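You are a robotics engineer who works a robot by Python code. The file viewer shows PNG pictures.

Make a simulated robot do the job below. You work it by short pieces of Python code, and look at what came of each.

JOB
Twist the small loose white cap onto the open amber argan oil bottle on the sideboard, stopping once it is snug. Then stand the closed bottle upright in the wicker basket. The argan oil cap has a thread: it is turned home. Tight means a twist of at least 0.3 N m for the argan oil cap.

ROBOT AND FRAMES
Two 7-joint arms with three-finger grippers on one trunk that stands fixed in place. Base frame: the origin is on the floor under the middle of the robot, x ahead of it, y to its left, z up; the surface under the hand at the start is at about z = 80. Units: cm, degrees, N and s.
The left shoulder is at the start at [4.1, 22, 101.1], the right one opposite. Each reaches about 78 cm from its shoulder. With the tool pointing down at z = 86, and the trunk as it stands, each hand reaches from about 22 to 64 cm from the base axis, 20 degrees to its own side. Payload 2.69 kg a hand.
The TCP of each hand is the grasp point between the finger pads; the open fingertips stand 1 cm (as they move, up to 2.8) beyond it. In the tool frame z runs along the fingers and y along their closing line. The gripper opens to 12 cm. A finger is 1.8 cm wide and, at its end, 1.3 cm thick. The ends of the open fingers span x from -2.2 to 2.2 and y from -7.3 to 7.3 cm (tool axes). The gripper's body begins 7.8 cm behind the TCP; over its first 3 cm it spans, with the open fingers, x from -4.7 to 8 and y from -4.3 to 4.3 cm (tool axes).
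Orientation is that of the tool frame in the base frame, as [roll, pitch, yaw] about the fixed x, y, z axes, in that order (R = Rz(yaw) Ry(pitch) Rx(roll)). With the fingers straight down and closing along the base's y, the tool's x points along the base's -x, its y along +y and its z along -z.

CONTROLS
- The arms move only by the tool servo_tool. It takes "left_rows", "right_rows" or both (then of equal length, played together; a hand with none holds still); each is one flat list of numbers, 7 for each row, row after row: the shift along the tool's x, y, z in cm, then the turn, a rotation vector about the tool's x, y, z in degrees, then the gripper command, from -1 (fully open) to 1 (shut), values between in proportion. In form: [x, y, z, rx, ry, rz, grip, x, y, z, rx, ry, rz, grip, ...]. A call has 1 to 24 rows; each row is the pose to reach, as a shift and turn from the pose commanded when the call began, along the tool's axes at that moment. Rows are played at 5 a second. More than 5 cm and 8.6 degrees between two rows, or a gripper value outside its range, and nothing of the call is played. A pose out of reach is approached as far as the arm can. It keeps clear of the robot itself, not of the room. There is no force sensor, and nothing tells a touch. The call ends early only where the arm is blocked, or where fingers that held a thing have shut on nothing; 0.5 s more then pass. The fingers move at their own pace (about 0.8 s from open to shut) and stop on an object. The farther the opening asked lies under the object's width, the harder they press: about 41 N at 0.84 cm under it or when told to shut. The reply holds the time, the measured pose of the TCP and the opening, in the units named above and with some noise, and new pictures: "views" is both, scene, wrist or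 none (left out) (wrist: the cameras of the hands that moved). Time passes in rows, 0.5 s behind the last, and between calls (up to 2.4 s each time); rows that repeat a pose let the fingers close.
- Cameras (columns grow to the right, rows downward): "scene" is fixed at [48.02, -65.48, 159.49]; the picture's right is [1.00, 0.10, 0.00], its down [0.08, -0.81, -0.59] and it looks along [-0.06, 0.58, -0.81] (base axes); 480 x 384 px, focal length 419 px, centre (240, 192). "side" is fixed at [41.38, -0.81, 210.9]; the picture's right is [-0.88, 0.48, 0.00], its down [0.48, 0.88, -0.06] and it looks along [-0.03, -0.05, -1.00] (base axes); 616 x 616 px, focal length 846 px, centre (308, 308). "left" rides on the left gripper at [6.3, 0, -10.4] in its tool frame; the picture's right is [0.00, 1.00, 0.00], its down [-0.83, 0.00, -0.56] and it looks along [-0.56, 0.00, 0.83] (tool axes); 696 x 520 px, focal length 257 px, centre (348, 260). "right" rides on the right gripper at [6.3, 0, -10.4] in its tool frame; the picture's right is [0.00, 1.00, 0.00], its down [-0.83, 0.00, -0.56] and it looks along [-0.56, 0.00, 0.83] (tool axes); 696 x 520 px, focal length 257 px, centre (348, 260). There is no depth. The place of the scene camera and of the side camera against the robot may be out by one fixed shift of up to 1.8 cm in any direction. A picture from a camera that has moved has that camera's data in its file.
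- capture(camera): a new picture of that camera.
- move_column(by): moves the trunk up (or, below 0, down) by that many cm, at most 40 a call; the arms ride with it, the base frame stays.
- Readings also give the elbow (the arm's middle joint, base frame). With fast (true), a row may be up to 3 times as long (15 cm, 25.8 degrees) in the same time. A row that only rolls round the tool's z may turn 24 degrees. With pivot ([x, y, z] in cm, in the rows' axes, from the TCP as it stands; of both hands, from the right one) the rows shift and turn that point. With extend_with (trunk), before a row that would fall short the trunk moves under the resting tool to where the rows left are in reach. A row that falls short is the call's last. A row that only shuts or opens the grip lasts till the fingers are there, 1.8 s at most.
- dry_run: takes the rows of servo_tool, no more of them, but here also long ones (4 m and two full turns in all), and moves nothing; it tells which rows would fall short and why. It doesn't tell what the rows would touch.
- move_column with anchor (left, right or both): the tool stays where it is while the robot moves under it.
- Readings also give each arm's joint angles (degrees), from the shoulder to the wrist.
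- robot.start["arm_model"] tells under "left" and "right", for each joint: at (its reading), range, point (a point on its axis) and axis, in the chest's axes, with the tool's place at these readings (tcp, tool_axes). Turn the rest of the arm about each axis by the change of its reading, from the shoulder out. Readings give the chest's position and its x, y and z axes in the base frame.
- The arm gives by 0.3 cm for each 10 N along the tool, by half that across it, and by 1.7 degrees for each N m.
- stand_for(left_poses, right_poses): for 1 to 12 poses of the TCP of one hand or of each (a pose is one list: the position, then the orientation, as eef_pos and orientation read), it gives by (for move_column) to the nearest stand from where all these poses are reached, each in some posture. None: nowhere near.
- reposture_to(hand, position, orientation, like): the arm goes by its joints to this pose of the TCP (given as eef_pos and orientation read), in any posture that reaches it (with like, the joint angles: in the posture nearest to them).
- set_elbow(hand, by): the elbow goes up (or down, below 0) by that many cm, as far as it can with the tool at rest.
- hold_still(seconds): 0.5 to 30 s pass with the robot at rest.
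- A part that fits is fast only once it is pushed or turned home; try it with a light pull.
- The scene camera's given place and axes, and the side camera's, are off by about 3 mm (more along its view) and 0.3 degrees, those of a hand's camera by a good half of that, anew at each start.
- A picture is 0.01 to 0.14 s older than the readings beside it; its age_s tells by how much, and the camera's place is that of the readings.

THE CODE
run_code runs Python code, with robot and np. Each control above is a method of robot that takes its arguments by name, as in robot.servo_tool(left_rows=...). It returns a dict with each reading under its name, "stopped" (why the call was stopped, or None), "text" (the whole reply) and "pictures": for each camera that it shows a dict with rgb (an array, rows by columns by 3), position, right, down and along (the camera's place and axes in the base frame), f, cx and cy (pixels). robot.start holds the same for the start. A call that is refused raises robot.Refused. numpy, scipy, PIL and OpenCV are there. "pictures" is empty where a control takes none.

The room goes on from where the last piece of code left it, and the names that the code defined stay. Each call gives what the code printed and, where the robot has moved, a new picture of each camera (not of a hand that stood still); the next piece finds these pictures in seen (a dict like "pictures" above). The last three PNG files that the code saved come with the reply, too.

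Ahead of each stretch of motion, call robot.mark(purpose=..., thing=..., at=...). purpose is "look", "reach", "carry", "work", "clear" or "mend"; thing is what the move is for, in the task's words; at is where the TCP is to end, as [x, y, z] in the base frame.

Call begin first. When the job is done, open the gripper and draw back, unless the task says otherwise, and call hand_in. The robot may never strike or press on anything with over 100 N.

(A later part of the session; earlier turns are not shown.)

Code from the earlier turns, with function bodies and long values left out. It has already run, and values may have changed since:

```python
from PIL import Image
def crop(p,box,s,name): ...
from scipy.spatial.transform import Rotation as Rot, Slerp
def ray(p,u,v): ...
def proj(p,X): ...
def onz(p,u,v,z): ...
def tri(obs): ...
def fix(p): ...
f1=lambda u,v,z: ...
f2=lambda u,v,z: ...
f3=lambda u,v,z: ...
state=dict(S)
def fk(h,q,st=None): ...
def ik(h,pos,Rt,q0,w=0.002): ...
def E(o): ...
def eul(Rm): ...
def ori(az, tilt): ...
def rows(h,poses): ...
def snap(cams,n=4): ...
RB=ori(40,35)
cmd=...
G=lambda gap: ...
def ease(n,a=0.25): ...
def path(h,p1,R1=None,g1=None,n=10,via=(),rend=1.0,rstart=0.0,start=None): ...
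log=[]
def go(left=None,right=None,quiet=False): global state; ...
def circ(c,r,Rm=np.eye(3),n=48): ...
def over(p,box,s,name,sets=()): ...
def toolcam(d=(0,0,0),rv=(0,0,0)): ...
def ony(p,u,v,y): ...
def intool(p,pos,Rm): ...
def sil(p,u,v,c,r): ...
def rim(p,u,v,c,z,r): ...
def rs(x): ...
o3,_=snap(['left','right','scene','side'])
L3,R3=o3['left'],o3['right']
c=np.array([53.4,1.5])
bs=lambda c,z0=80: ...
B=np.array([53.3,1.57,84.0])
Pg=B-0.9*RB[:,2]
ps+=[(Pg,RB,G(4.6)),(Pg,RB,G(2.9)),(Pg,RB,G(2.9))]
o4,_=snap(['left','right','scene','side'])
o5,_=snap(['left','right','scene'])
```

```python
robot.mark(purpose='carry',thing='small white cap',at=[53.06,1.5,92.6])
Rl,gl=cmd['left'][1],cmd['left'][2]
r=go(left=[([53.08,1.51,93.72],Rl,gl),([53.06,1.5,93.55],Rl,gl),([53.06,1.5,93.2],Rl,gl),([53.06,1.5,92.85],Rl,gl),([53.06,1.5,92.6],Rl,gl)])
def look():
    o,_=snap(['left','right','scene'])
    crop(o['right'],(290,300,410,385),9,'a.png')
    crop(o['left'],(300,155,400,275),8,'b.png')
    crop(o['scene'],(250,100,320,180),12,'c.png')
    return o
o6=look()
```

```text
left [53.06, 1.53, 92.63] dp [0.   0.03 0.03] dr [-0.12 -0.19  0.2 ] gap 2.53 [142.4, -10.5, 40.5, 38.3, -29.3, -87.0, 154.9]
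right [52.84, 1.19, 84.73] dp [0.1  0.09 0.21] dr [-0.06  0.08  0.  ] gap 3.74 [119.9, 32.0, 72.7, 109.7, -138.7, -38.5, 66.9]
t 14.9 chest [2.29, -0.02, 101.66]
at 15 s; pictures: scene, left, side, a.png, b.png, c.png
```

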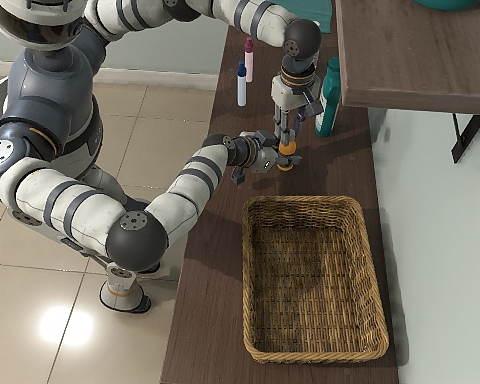

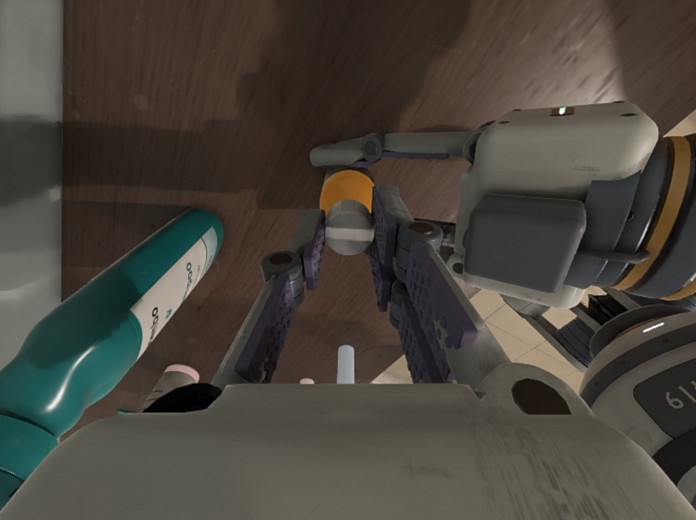

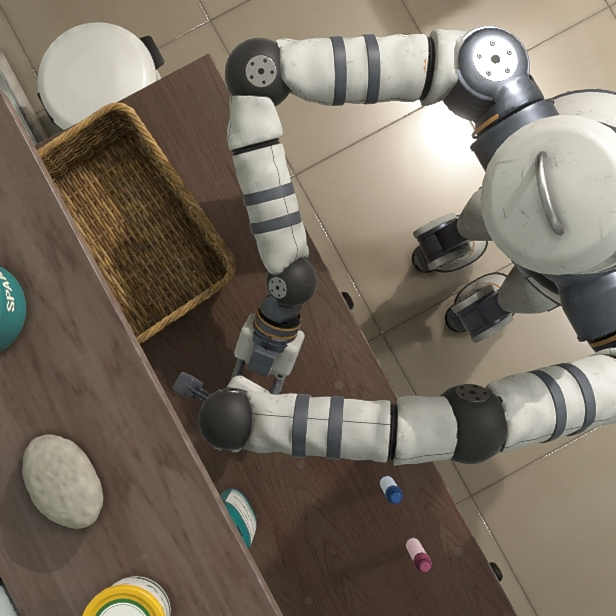

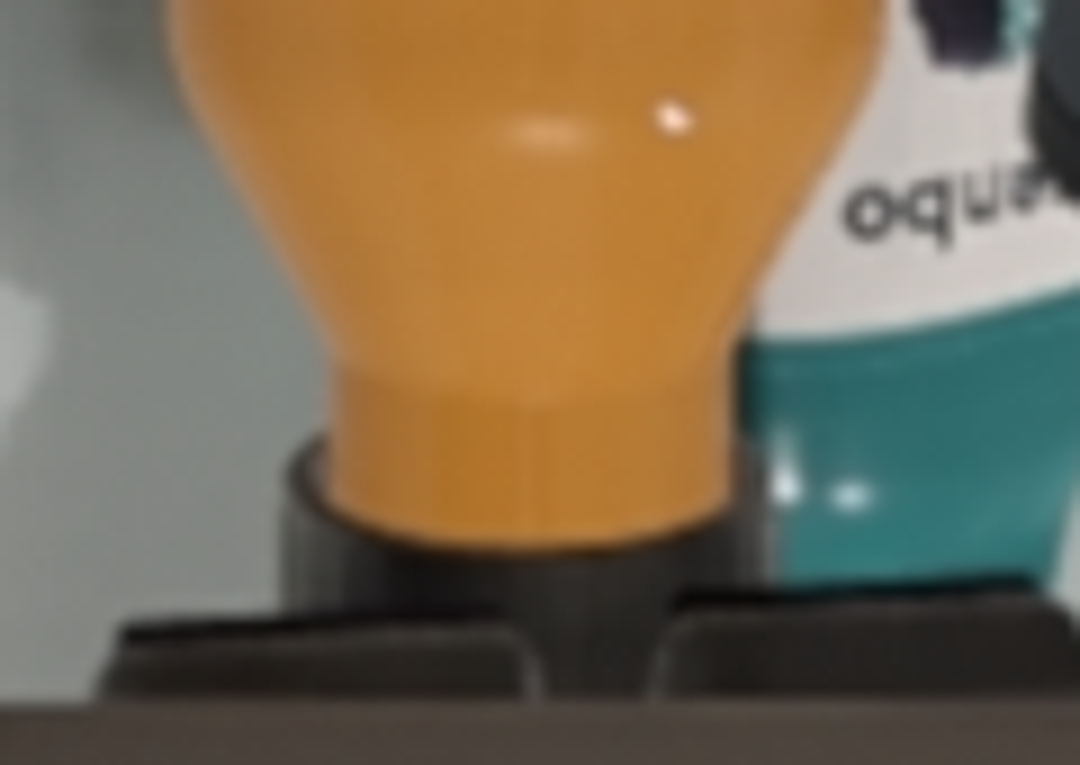

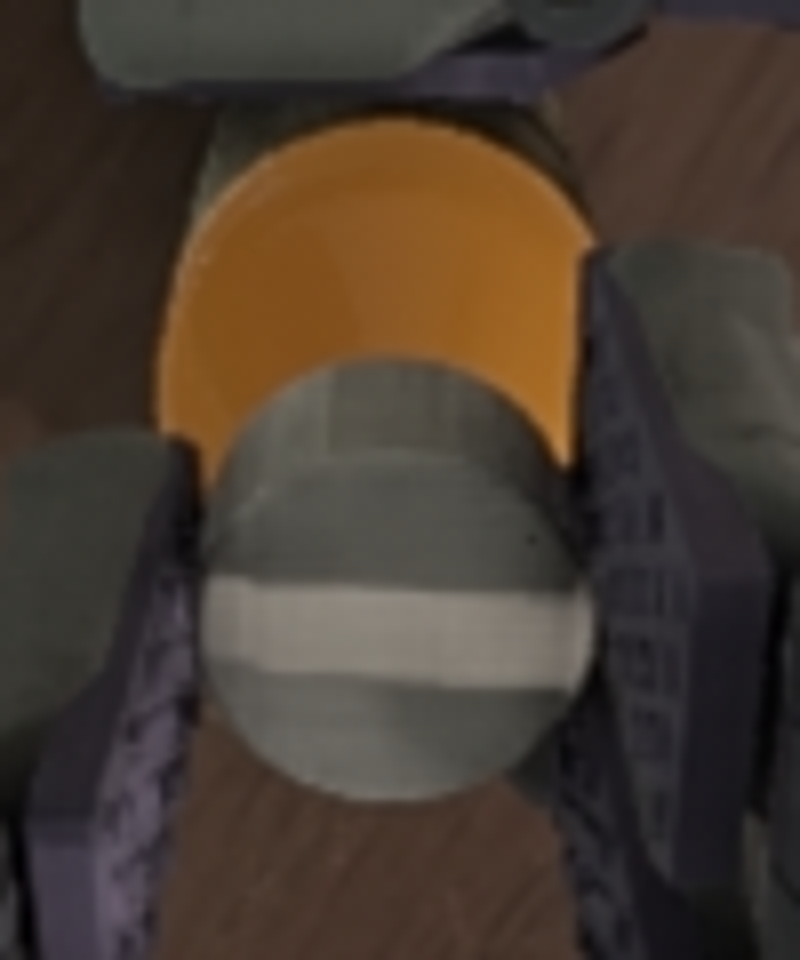

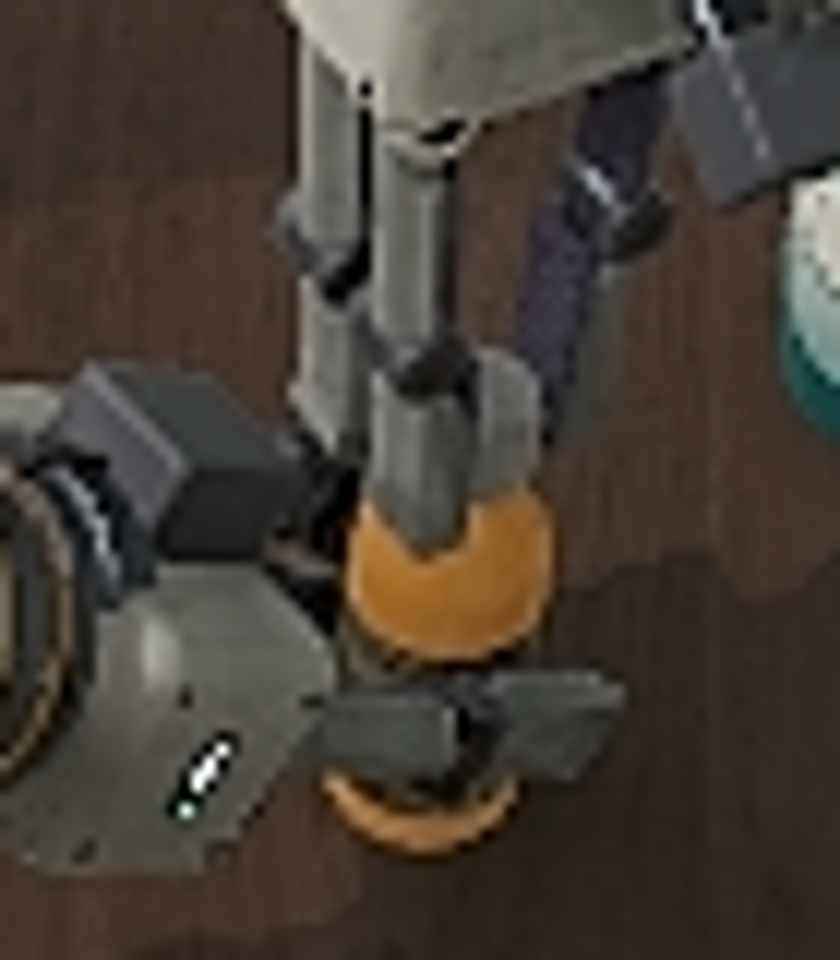

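```python
robot.mark(purpose='work',thing='small white cap',at=[53.08,1.51,92.2])
r=go(left=[([53.08,1.51,92.4],Rl,gl),([53.08,1.51,92.2],Rl,gl)])
o7=look()
def capedge(o):
    im=o['right']['rgb'].astype(float);v=(im[325:377,345:353,0]-im[325:377,345:353,2]).mean(1)
    t=v[:10].mean()/2;i=np.argmax(v<t);return 325+i-0.5+(v[i-1]-t)/(v[i-1]-v[i])
print(capedge(o6),capedge(o7))
```

```text
left [53.03, 1.53, 92.63] dp [-0.05  0.02  0.43] dr [ 0.07 -0.31  0.2 ] gap 2.53 [142.5, -10.4, 40.5, 38.7, -29.3, -86.7, 155.0]
right [52.83, 1.19, 84.73] dp [0.09 0.09 0.21] dr [-0.  -0.   0.1] gap 3.74 [119.8, 31.9, 72.7, 109.6, -139.0, -38.5, 67.1]
t 15.4 chest [2.25, -0.02, 101.68]
360.9794425087108 360.96542372881356
at 15 s; pictures: scene, side, a.png, b.png, c.png
```

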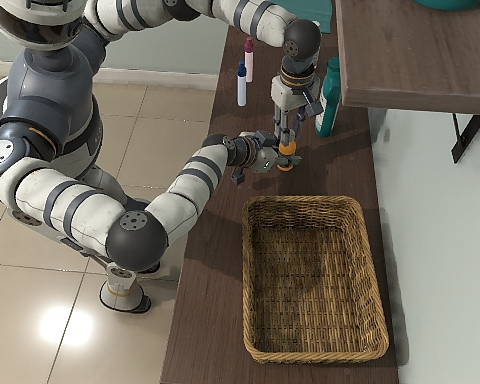

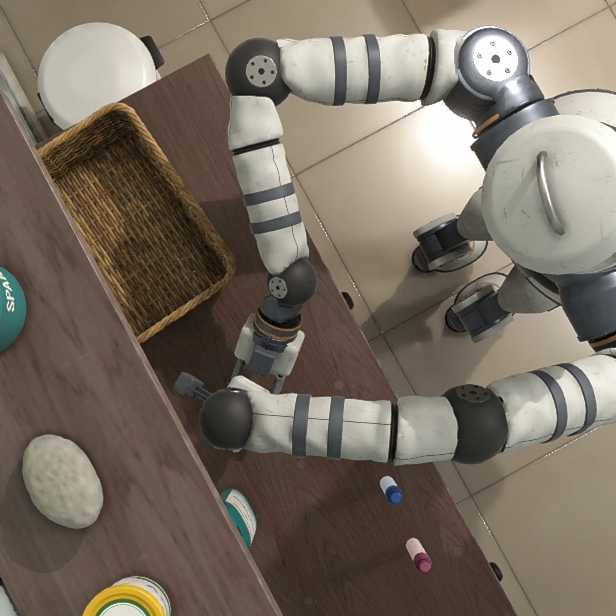

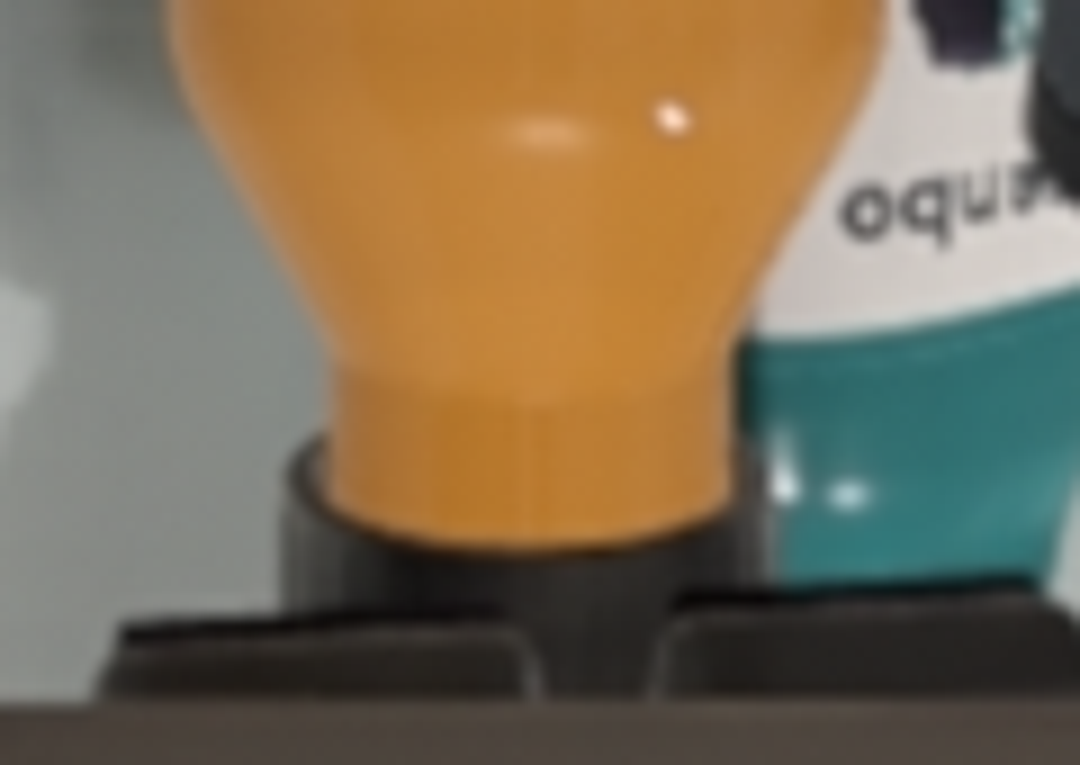

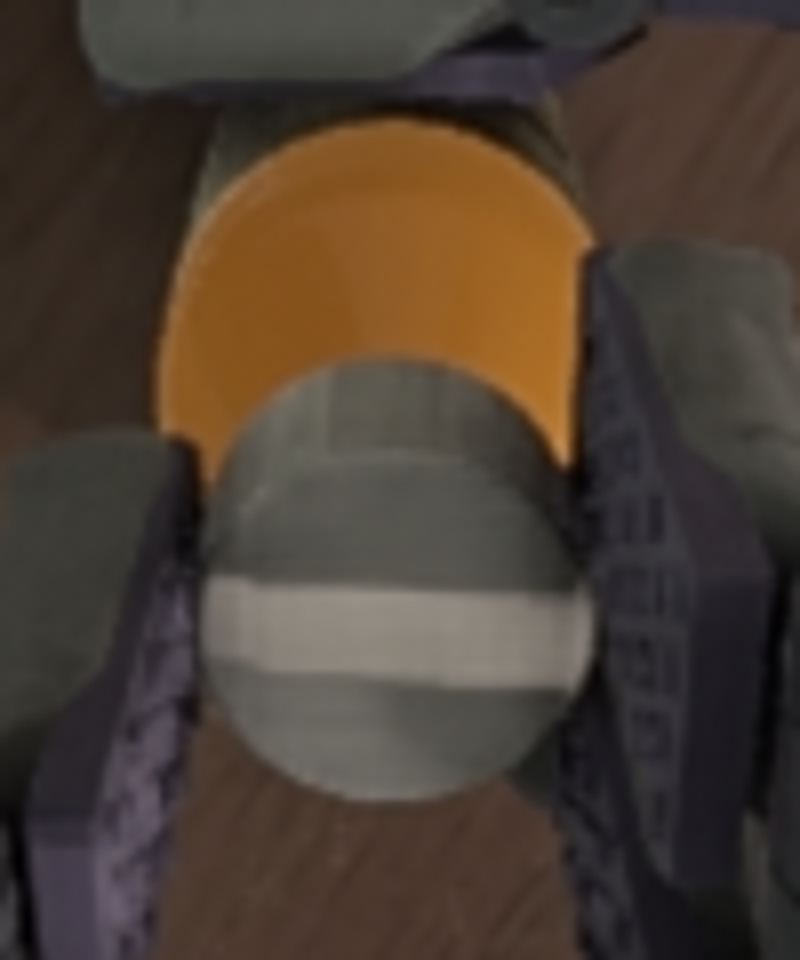

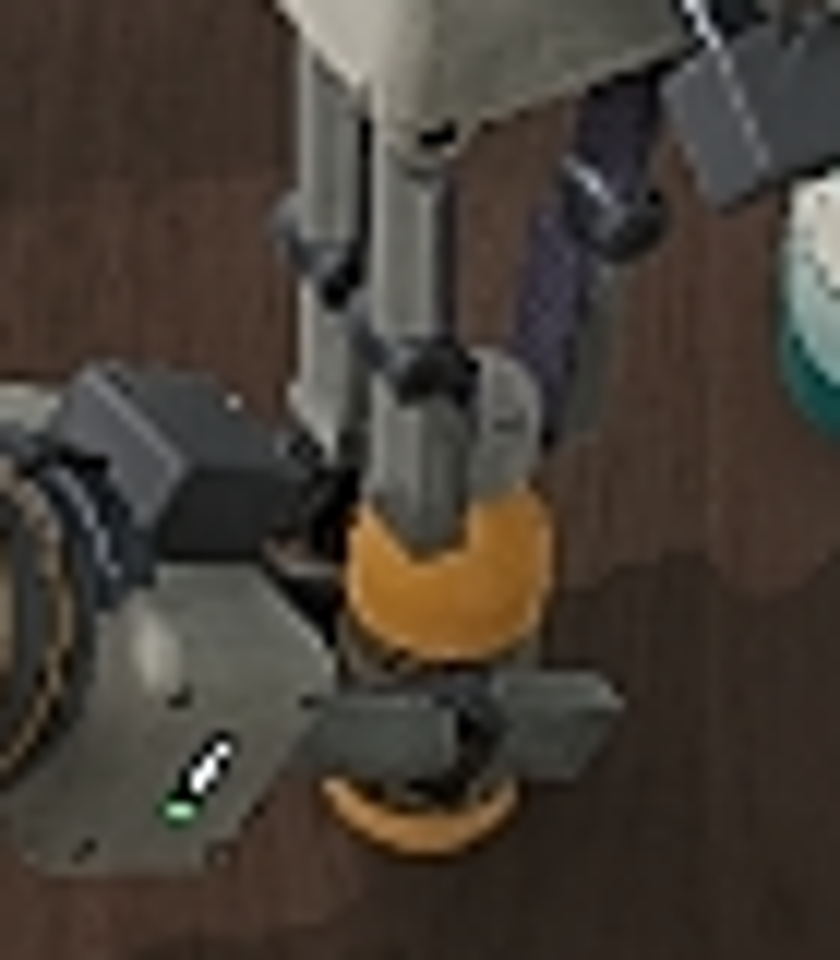

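```python
ECC=np.array([0,0.05,0])
total=0
def twist(deg,n,z1=None,g=None):
    global state,total
    p0,R0,g0=cmd['left'];g=g0 if g is None else g;dz=0 if z1 is None else p0[2]-z1;out=[]
    for s in (ease(n,0.2) if n>2 else np.arange(1,n+1)/n):
        Rz=Rot.from_euler('z',deg*s,degrees=True).as_matrix();t=ECC-Rz@ECC+[0,0,dz*s]
        out+=[*t,0,0,deg*s,g]
    r=robot.servo_tool(left_rows=[float(x) for x in out]);state={**state,**r}
    if r['stopped']: print('STOPPED',r['text'])
    cmd['left']=[p0+R0@t,R0@Rz,g];total+=deg
    log.append((r,{h:list(cmd[h]) for h in cmd}))
    for h in ('left','right'):
        print(h,r[h+'_eef_pos'],'dp',(np.array(r[h+'_eef_pos'])-cmd[h][0]).round(2),'dr',Rot.from_matrix(E(r[h+'_orientation'])@cmd[h][1].T).as_rotvec(degrees=True).round(2),'gap',r[h+'_finger_gap'],r[h+'_joint angles'])
    print('total',total,[l for l in r['text'].splitlines() if 'allow' in l])
    return r
robot.mark(purpose='work',thing='small white cap',at=[53.08,1.51,92.25])
r=twist(180,11,92.25)
o8=look();print(capedge(o8))
```

```text
left [52.94, 1.37, 92.46] dp [-0.06 -0.09  0.21] dr [-0.32 -0.44  0.3 ] gap 2.53 [138.6, -5.6, 59.9, 40.1, -48.9, -90.8, -18.8]
right [52.75, 1.15, 84.6] dp [0.01 0.05 0.08] dr [-0.2  -0.03  0.05] gap 3.74 [120.9, 32.1, 73.1, 110.3, -138.6, -39.3, 67.0]
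total 180 ["left joints allow a turn about the tool's z of: [150.0, -200.0]"]
357.7860197368421
at 18 s; pictures: scene, left, side, a.png, b.png, c.png
```

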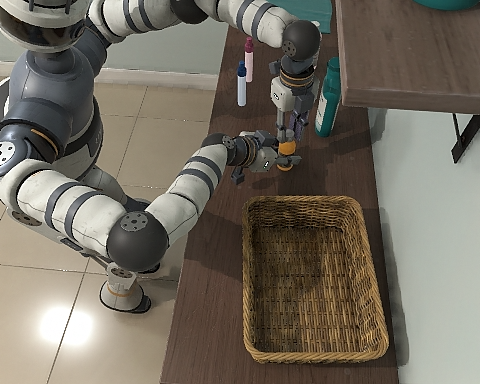

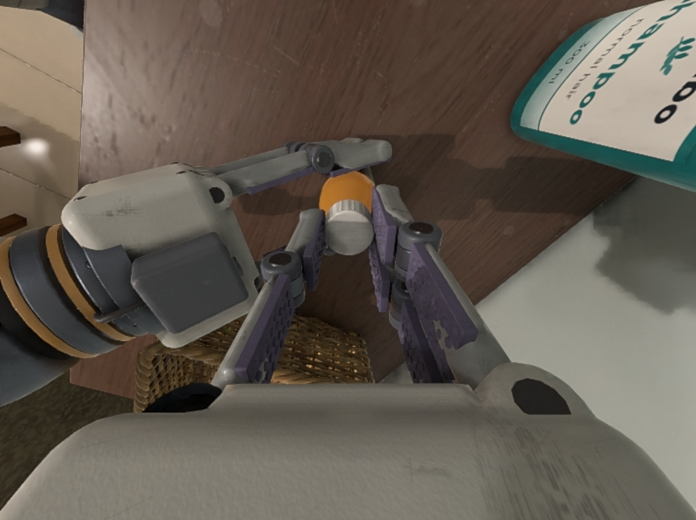

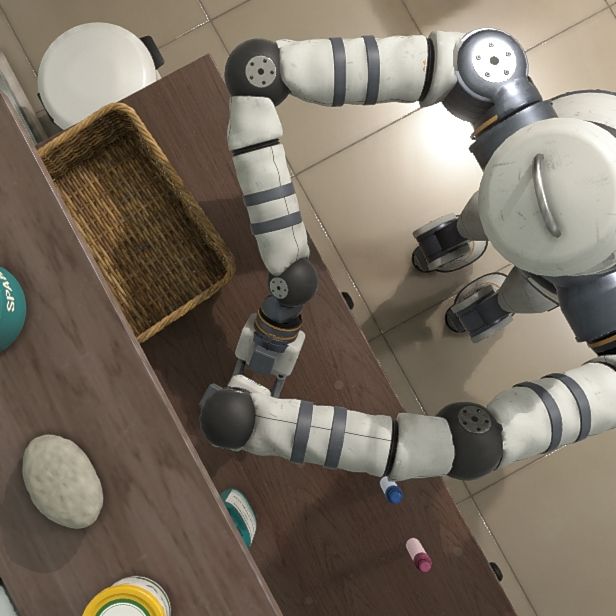

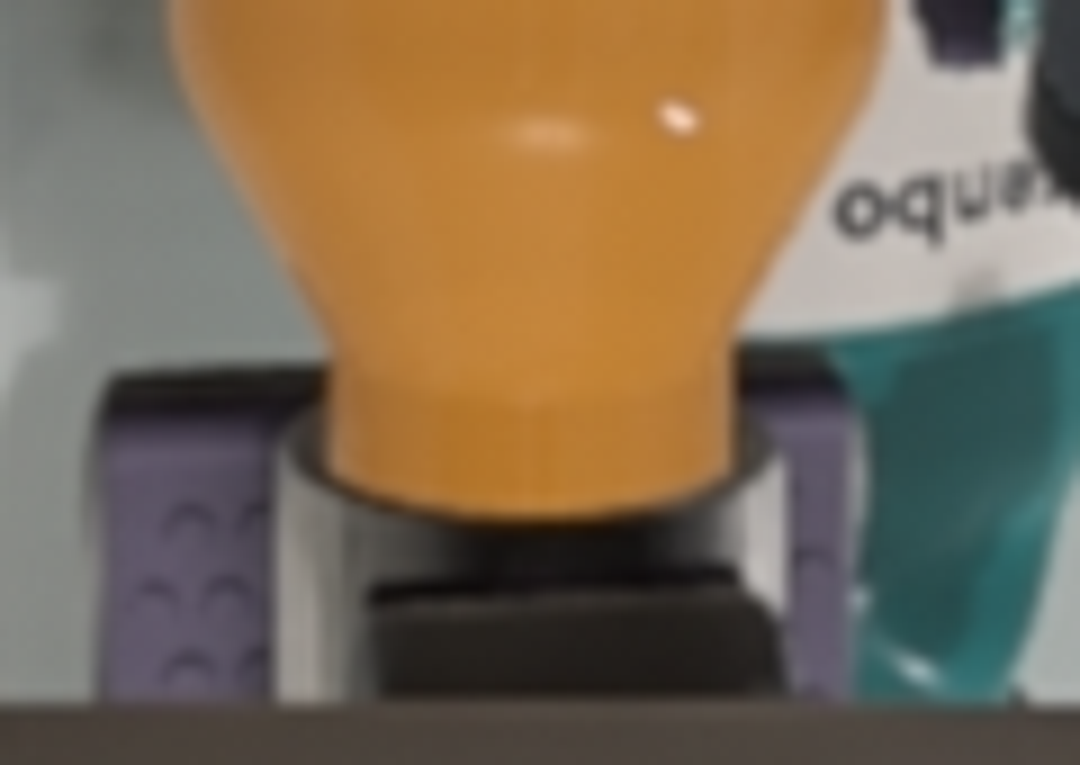

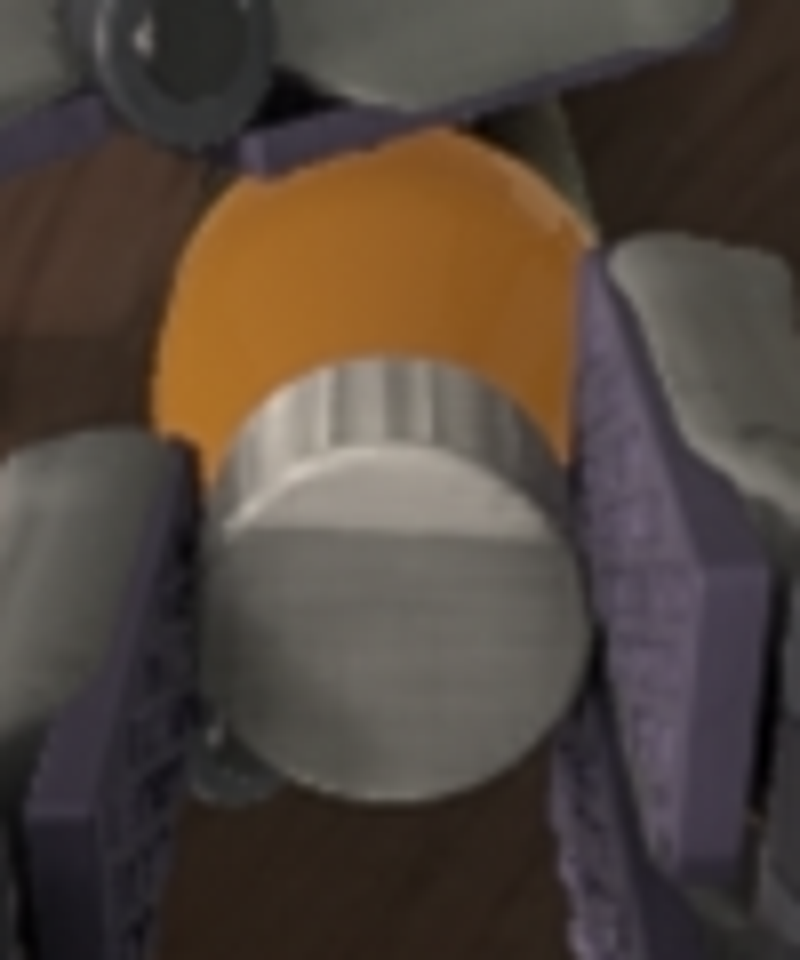

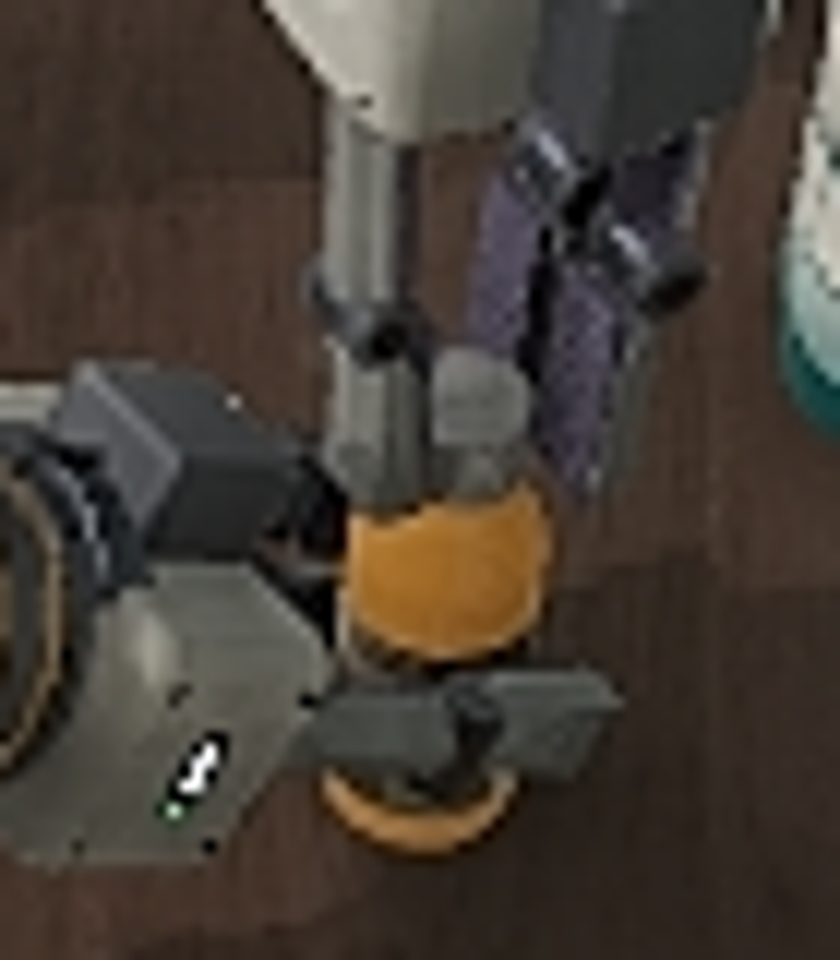

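```python
r=twist(100,7,92.22)
o9=look();print(capedge(o9))
```

```text
left [52.98, 1.39, 92.47] dp [-0.04 -0.14  0.25] dr [-0.19 -0.07 -0.2 ] gap 2.53 [135.3, -4.5, 69.0, 39.4, -58.2, -94.0, -117.3]
right [52.95, 1.13, 84.56] dp [0.21 0.03 0.04] dr [-0.02  0.11 -0.02] gap 3.74 [120.8, 32.0, 73.0, 110.0, -138.2, -39.0, 66.9]
total 280 ["left joints allow a turn about the tool's z of: [50.0, -300.0]"]
355.4818181818182
at 20 s; pictures: scene, left, side, a.png, b.png, c.png
```

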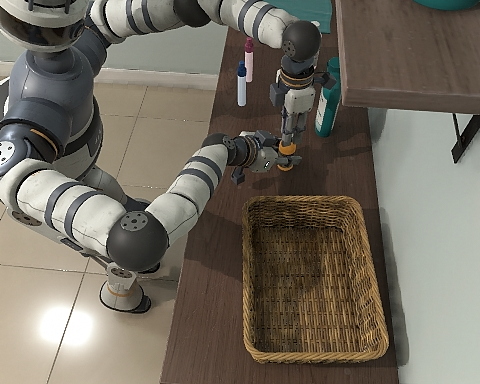

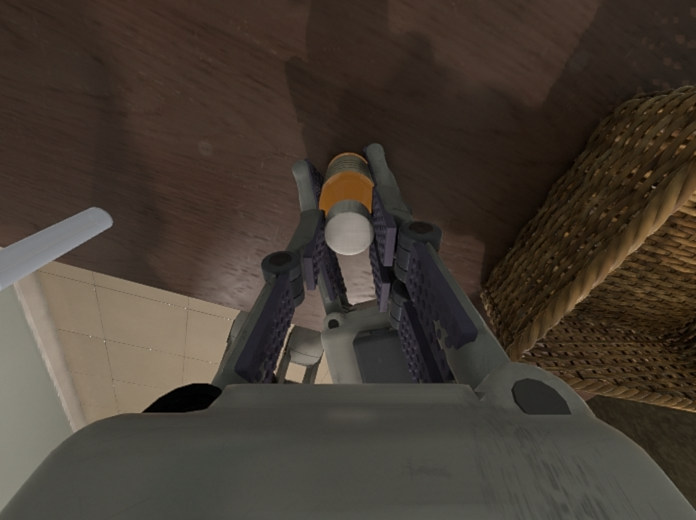

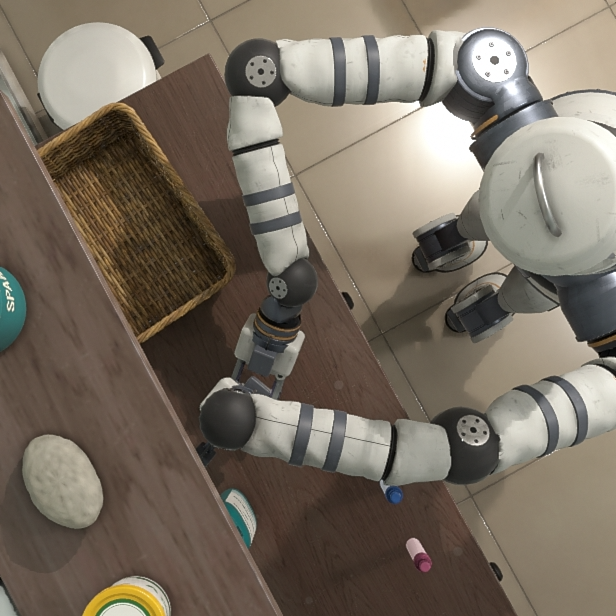

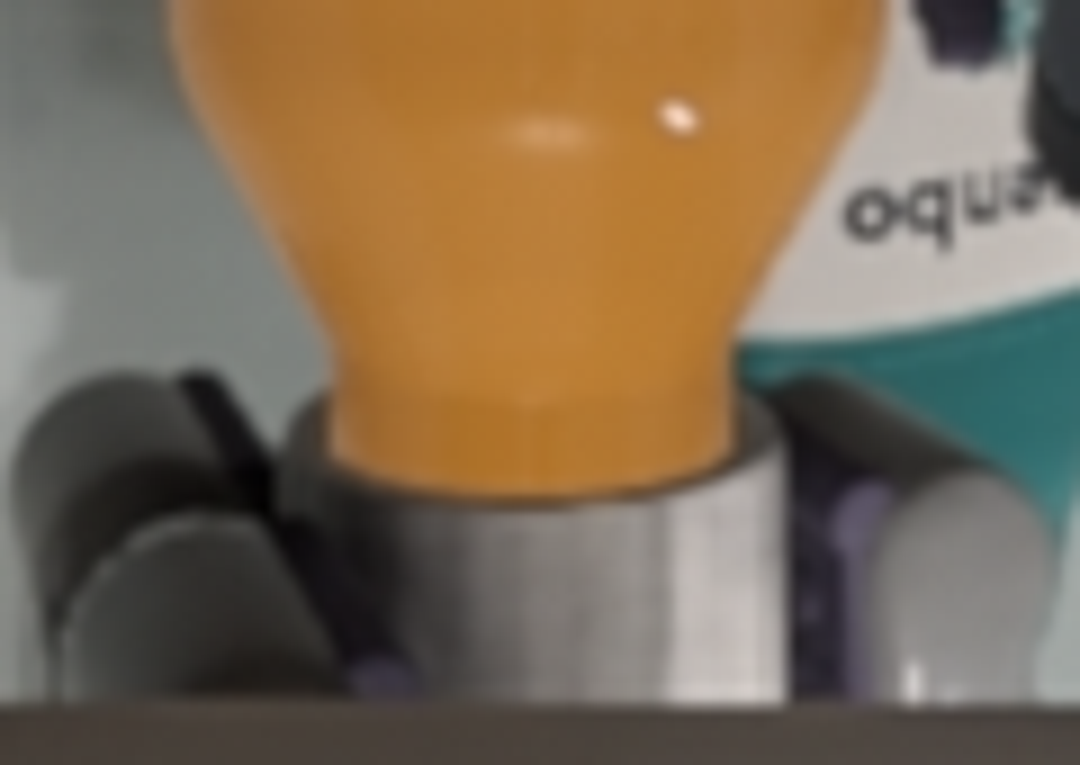

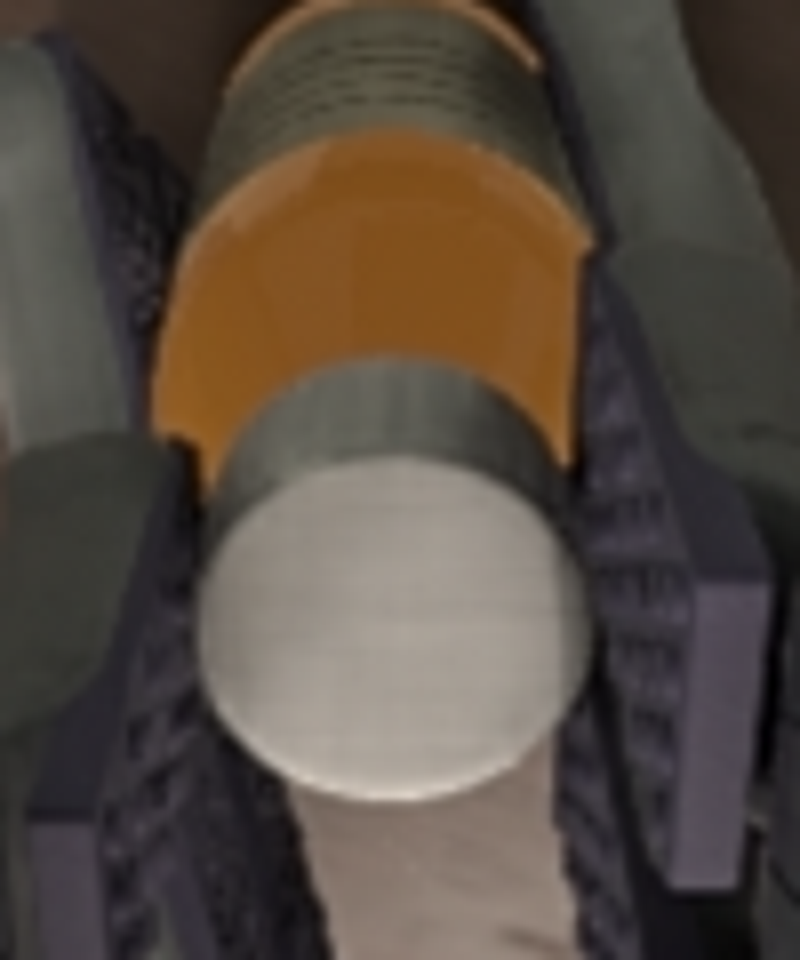

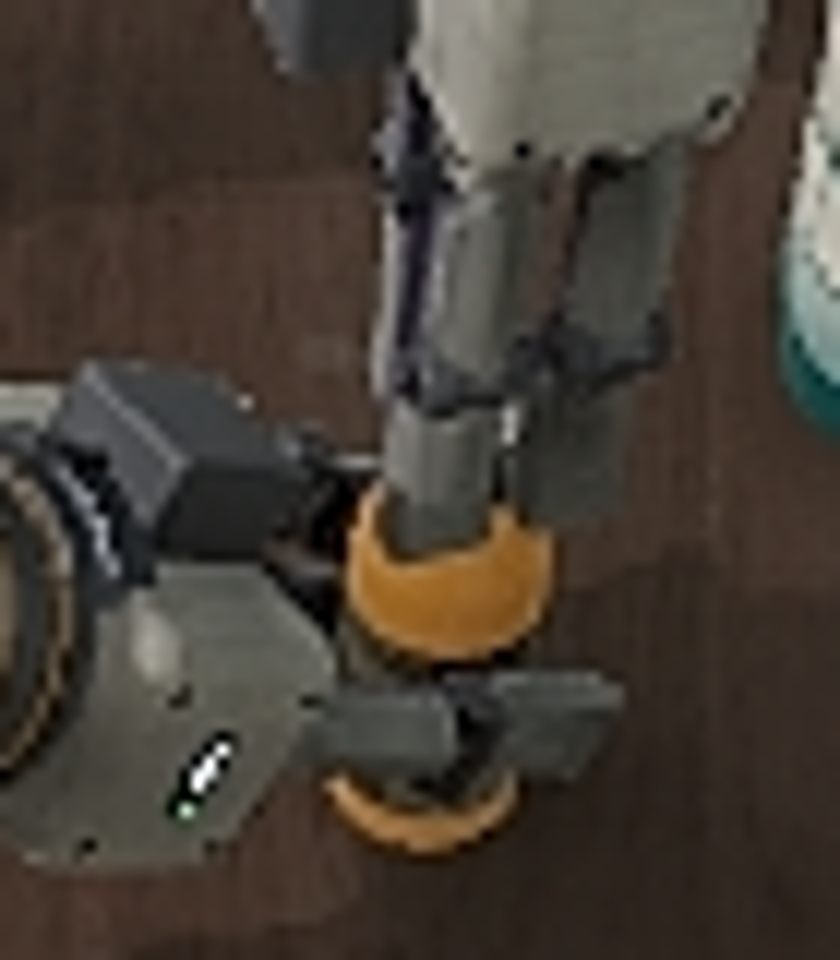

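```python
r=twist(46,4,92.2)
o10=look();print(capedge(o10))
def ribs(os,name='c.png'):
    ims=[]
    for o in os:
        a=o['left']['rgb'][196:222,324:376].astype(float).mean(2);m=a[6:14,14:38]
        a=np.clip(128+(a-m.mean())/m.std()*40,0,255).astype(np.uint8)
        b=o['right']['rgb'][200:244,305:393]
        ims.append(np.hstack([np.array(Image.fromarray(a).convert('RGB').resize((520,260),Image.BICUBIC)),np.array(Image.fromarray(b).resize((520,260),Image.BICUBIC))]))
    Image.fromarray(np.vstack(ims)).save(name)
ribs([o7,o8,o9,o10])
```

```text
left [53.03, 1.43, 92.43] dp [-0.03 -0.1   0.23] dr [-0.09  0.04  0.3 ] gap 2.53 [134.5, -4.5, 70.8, 38.7, -60.1, -94.9, -162.9]
right [52.95, 1.12, 84.56] dp [0.21 0.02 0.04] dr [ 0.07  0.19 -0.05] gap 3.74 [120.7, 32.0, 73.0, 110.0, -138.2, -38.9, 66.9]
total 326 ["left joints allow a turn about the tool's z of: [10.0, -350.0]"]
354.59317343173433
at 21 s; pictures: scene, left, side, a.png, b.png, c.png
```

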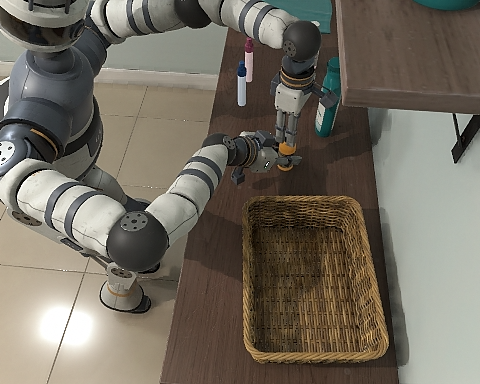

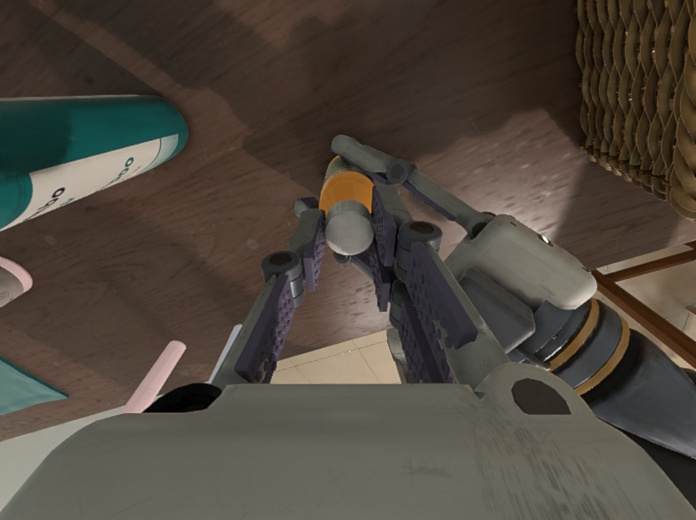

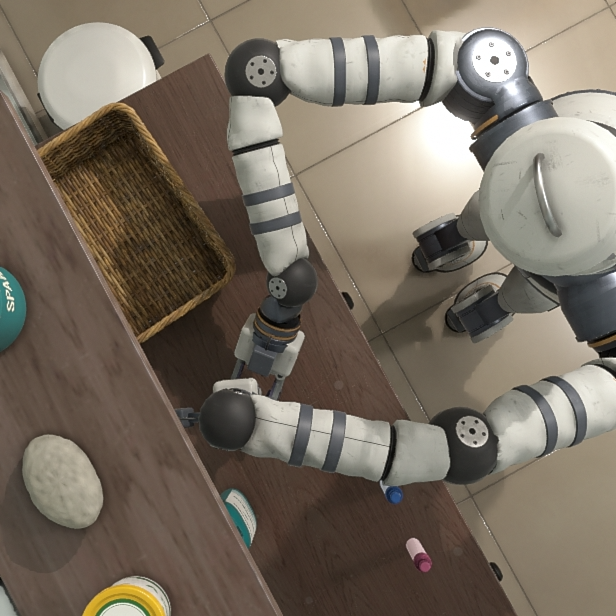

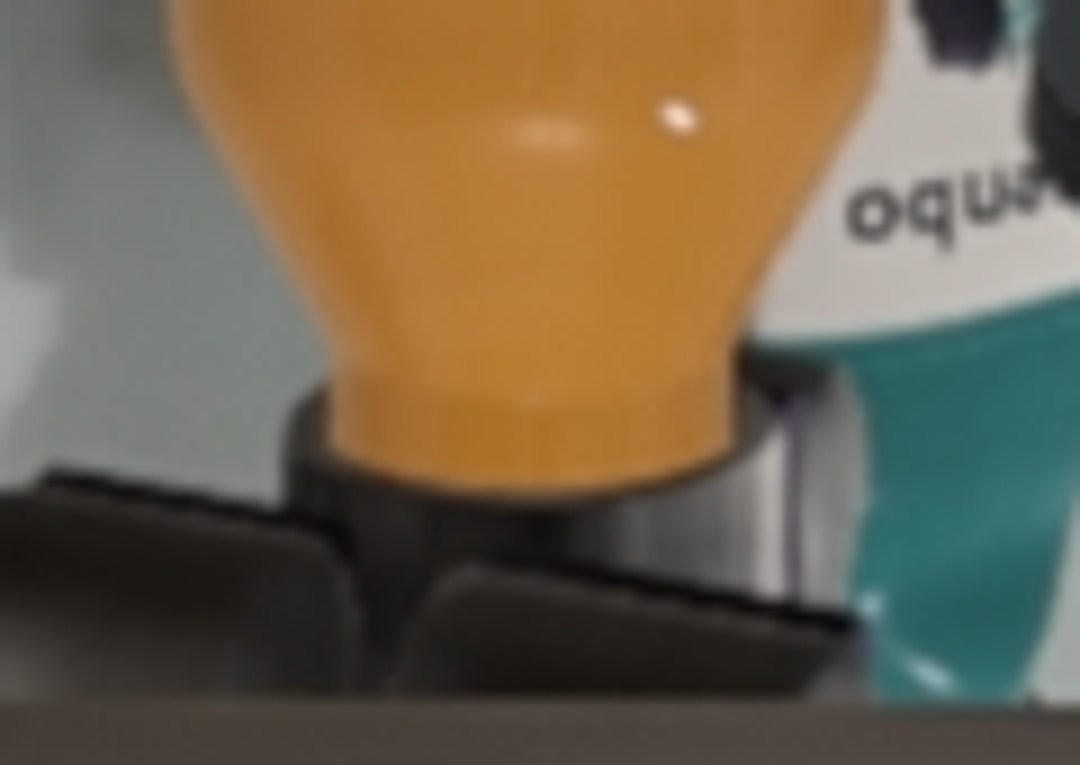

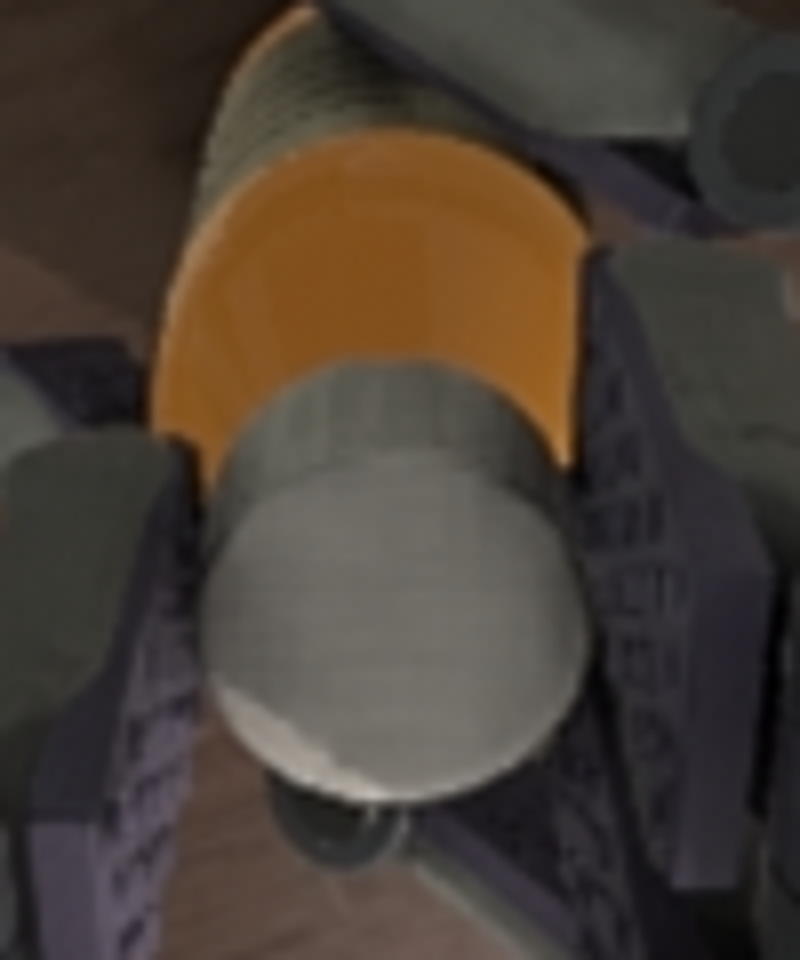

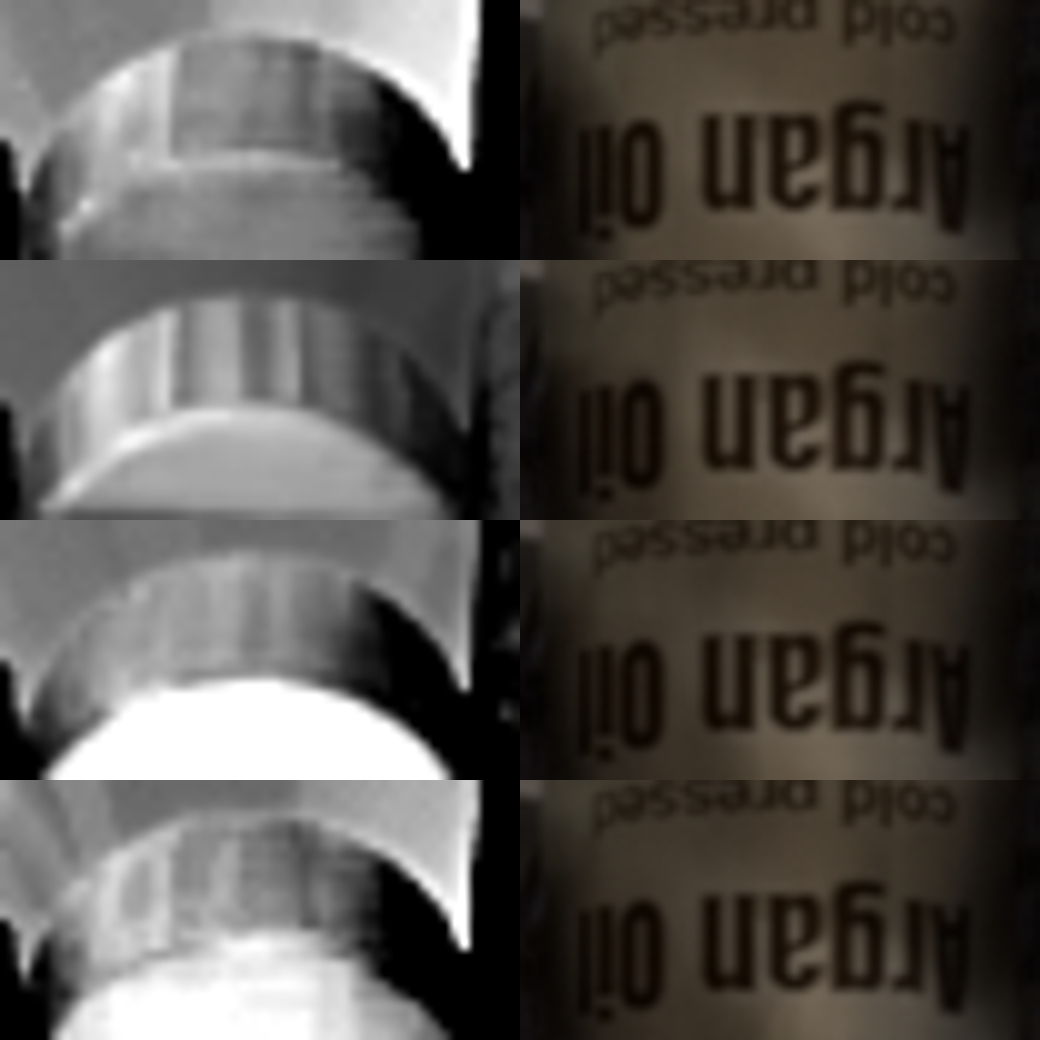

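```python
robot.mark(purpose='work',thing='small white cap',at=[53.03,1.5,92.35])
p0,R0,_=cmd['left'];p1=np.array([p0[0],p0[1],92.36])
r=go(left=[(p1,R0,G(3.6))]*2,quiet=True)
assert r['left_finger_gap']>3.3
t0=total
r=twist(-270,15);total=t0
r=go(left=[(cmd['left'][0],cmd['left'][1],G(1.9))])
o11=look();print(capedge(o11));ribs([o10,o11])
```

```text
left [53.11, 1.51, 92.47] dp [ 0.05 -0.02  0.11] dr [-0.   0.   0.2] gap 3.57 
right [52.94, 1.13, 84.57] dp [0.2  0.03 0.05] dr [-0.04 -0.04 -0.08] gap 3.74 
left [53.09, 1.4, 92.38] dp [ 0.01 -0.06  0.02] dr [ 0.1  -0.26 -0.1 ] gap 3.57 [142.8, -9.9, 43.4, 38.3, -32.2, -88.0, 99.7]
right [52.94, 1.12, 84.57] dp [0.2  0.02 0.05] dr [-0.04 -0.04 -0.08] gap 3.74 [121.1, 32.1, 73.1, 110.3, -138.3, -39.1, 66.9]
total 56 ["left joints allow a turn about the tool's z of: [280.0, -80.0]"]
left [53.1, 1.41, 92.38] dp [ 0.02 -0.05  0.02] dr [ 0.1  -0.26 -0.1 ] gap 2.58 [142.8, -9.9, 43.4, 38.3, -32.2, -87.9, 99.6]
right [52.94, 1.12, 84.56] dp [0.2  0.02 0.04] dr [ 0.02 -0.11 -0.08] gap 3.74 [121.1, 32.2, 73.1, 110.3, -138.3, -39.1, 66.9]
t 26.6 chest [2.47, 0.0, 101.16]
354.54962686567166
at 27 s; pictures: scene, left, side, a.png, b.png, c.png
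```

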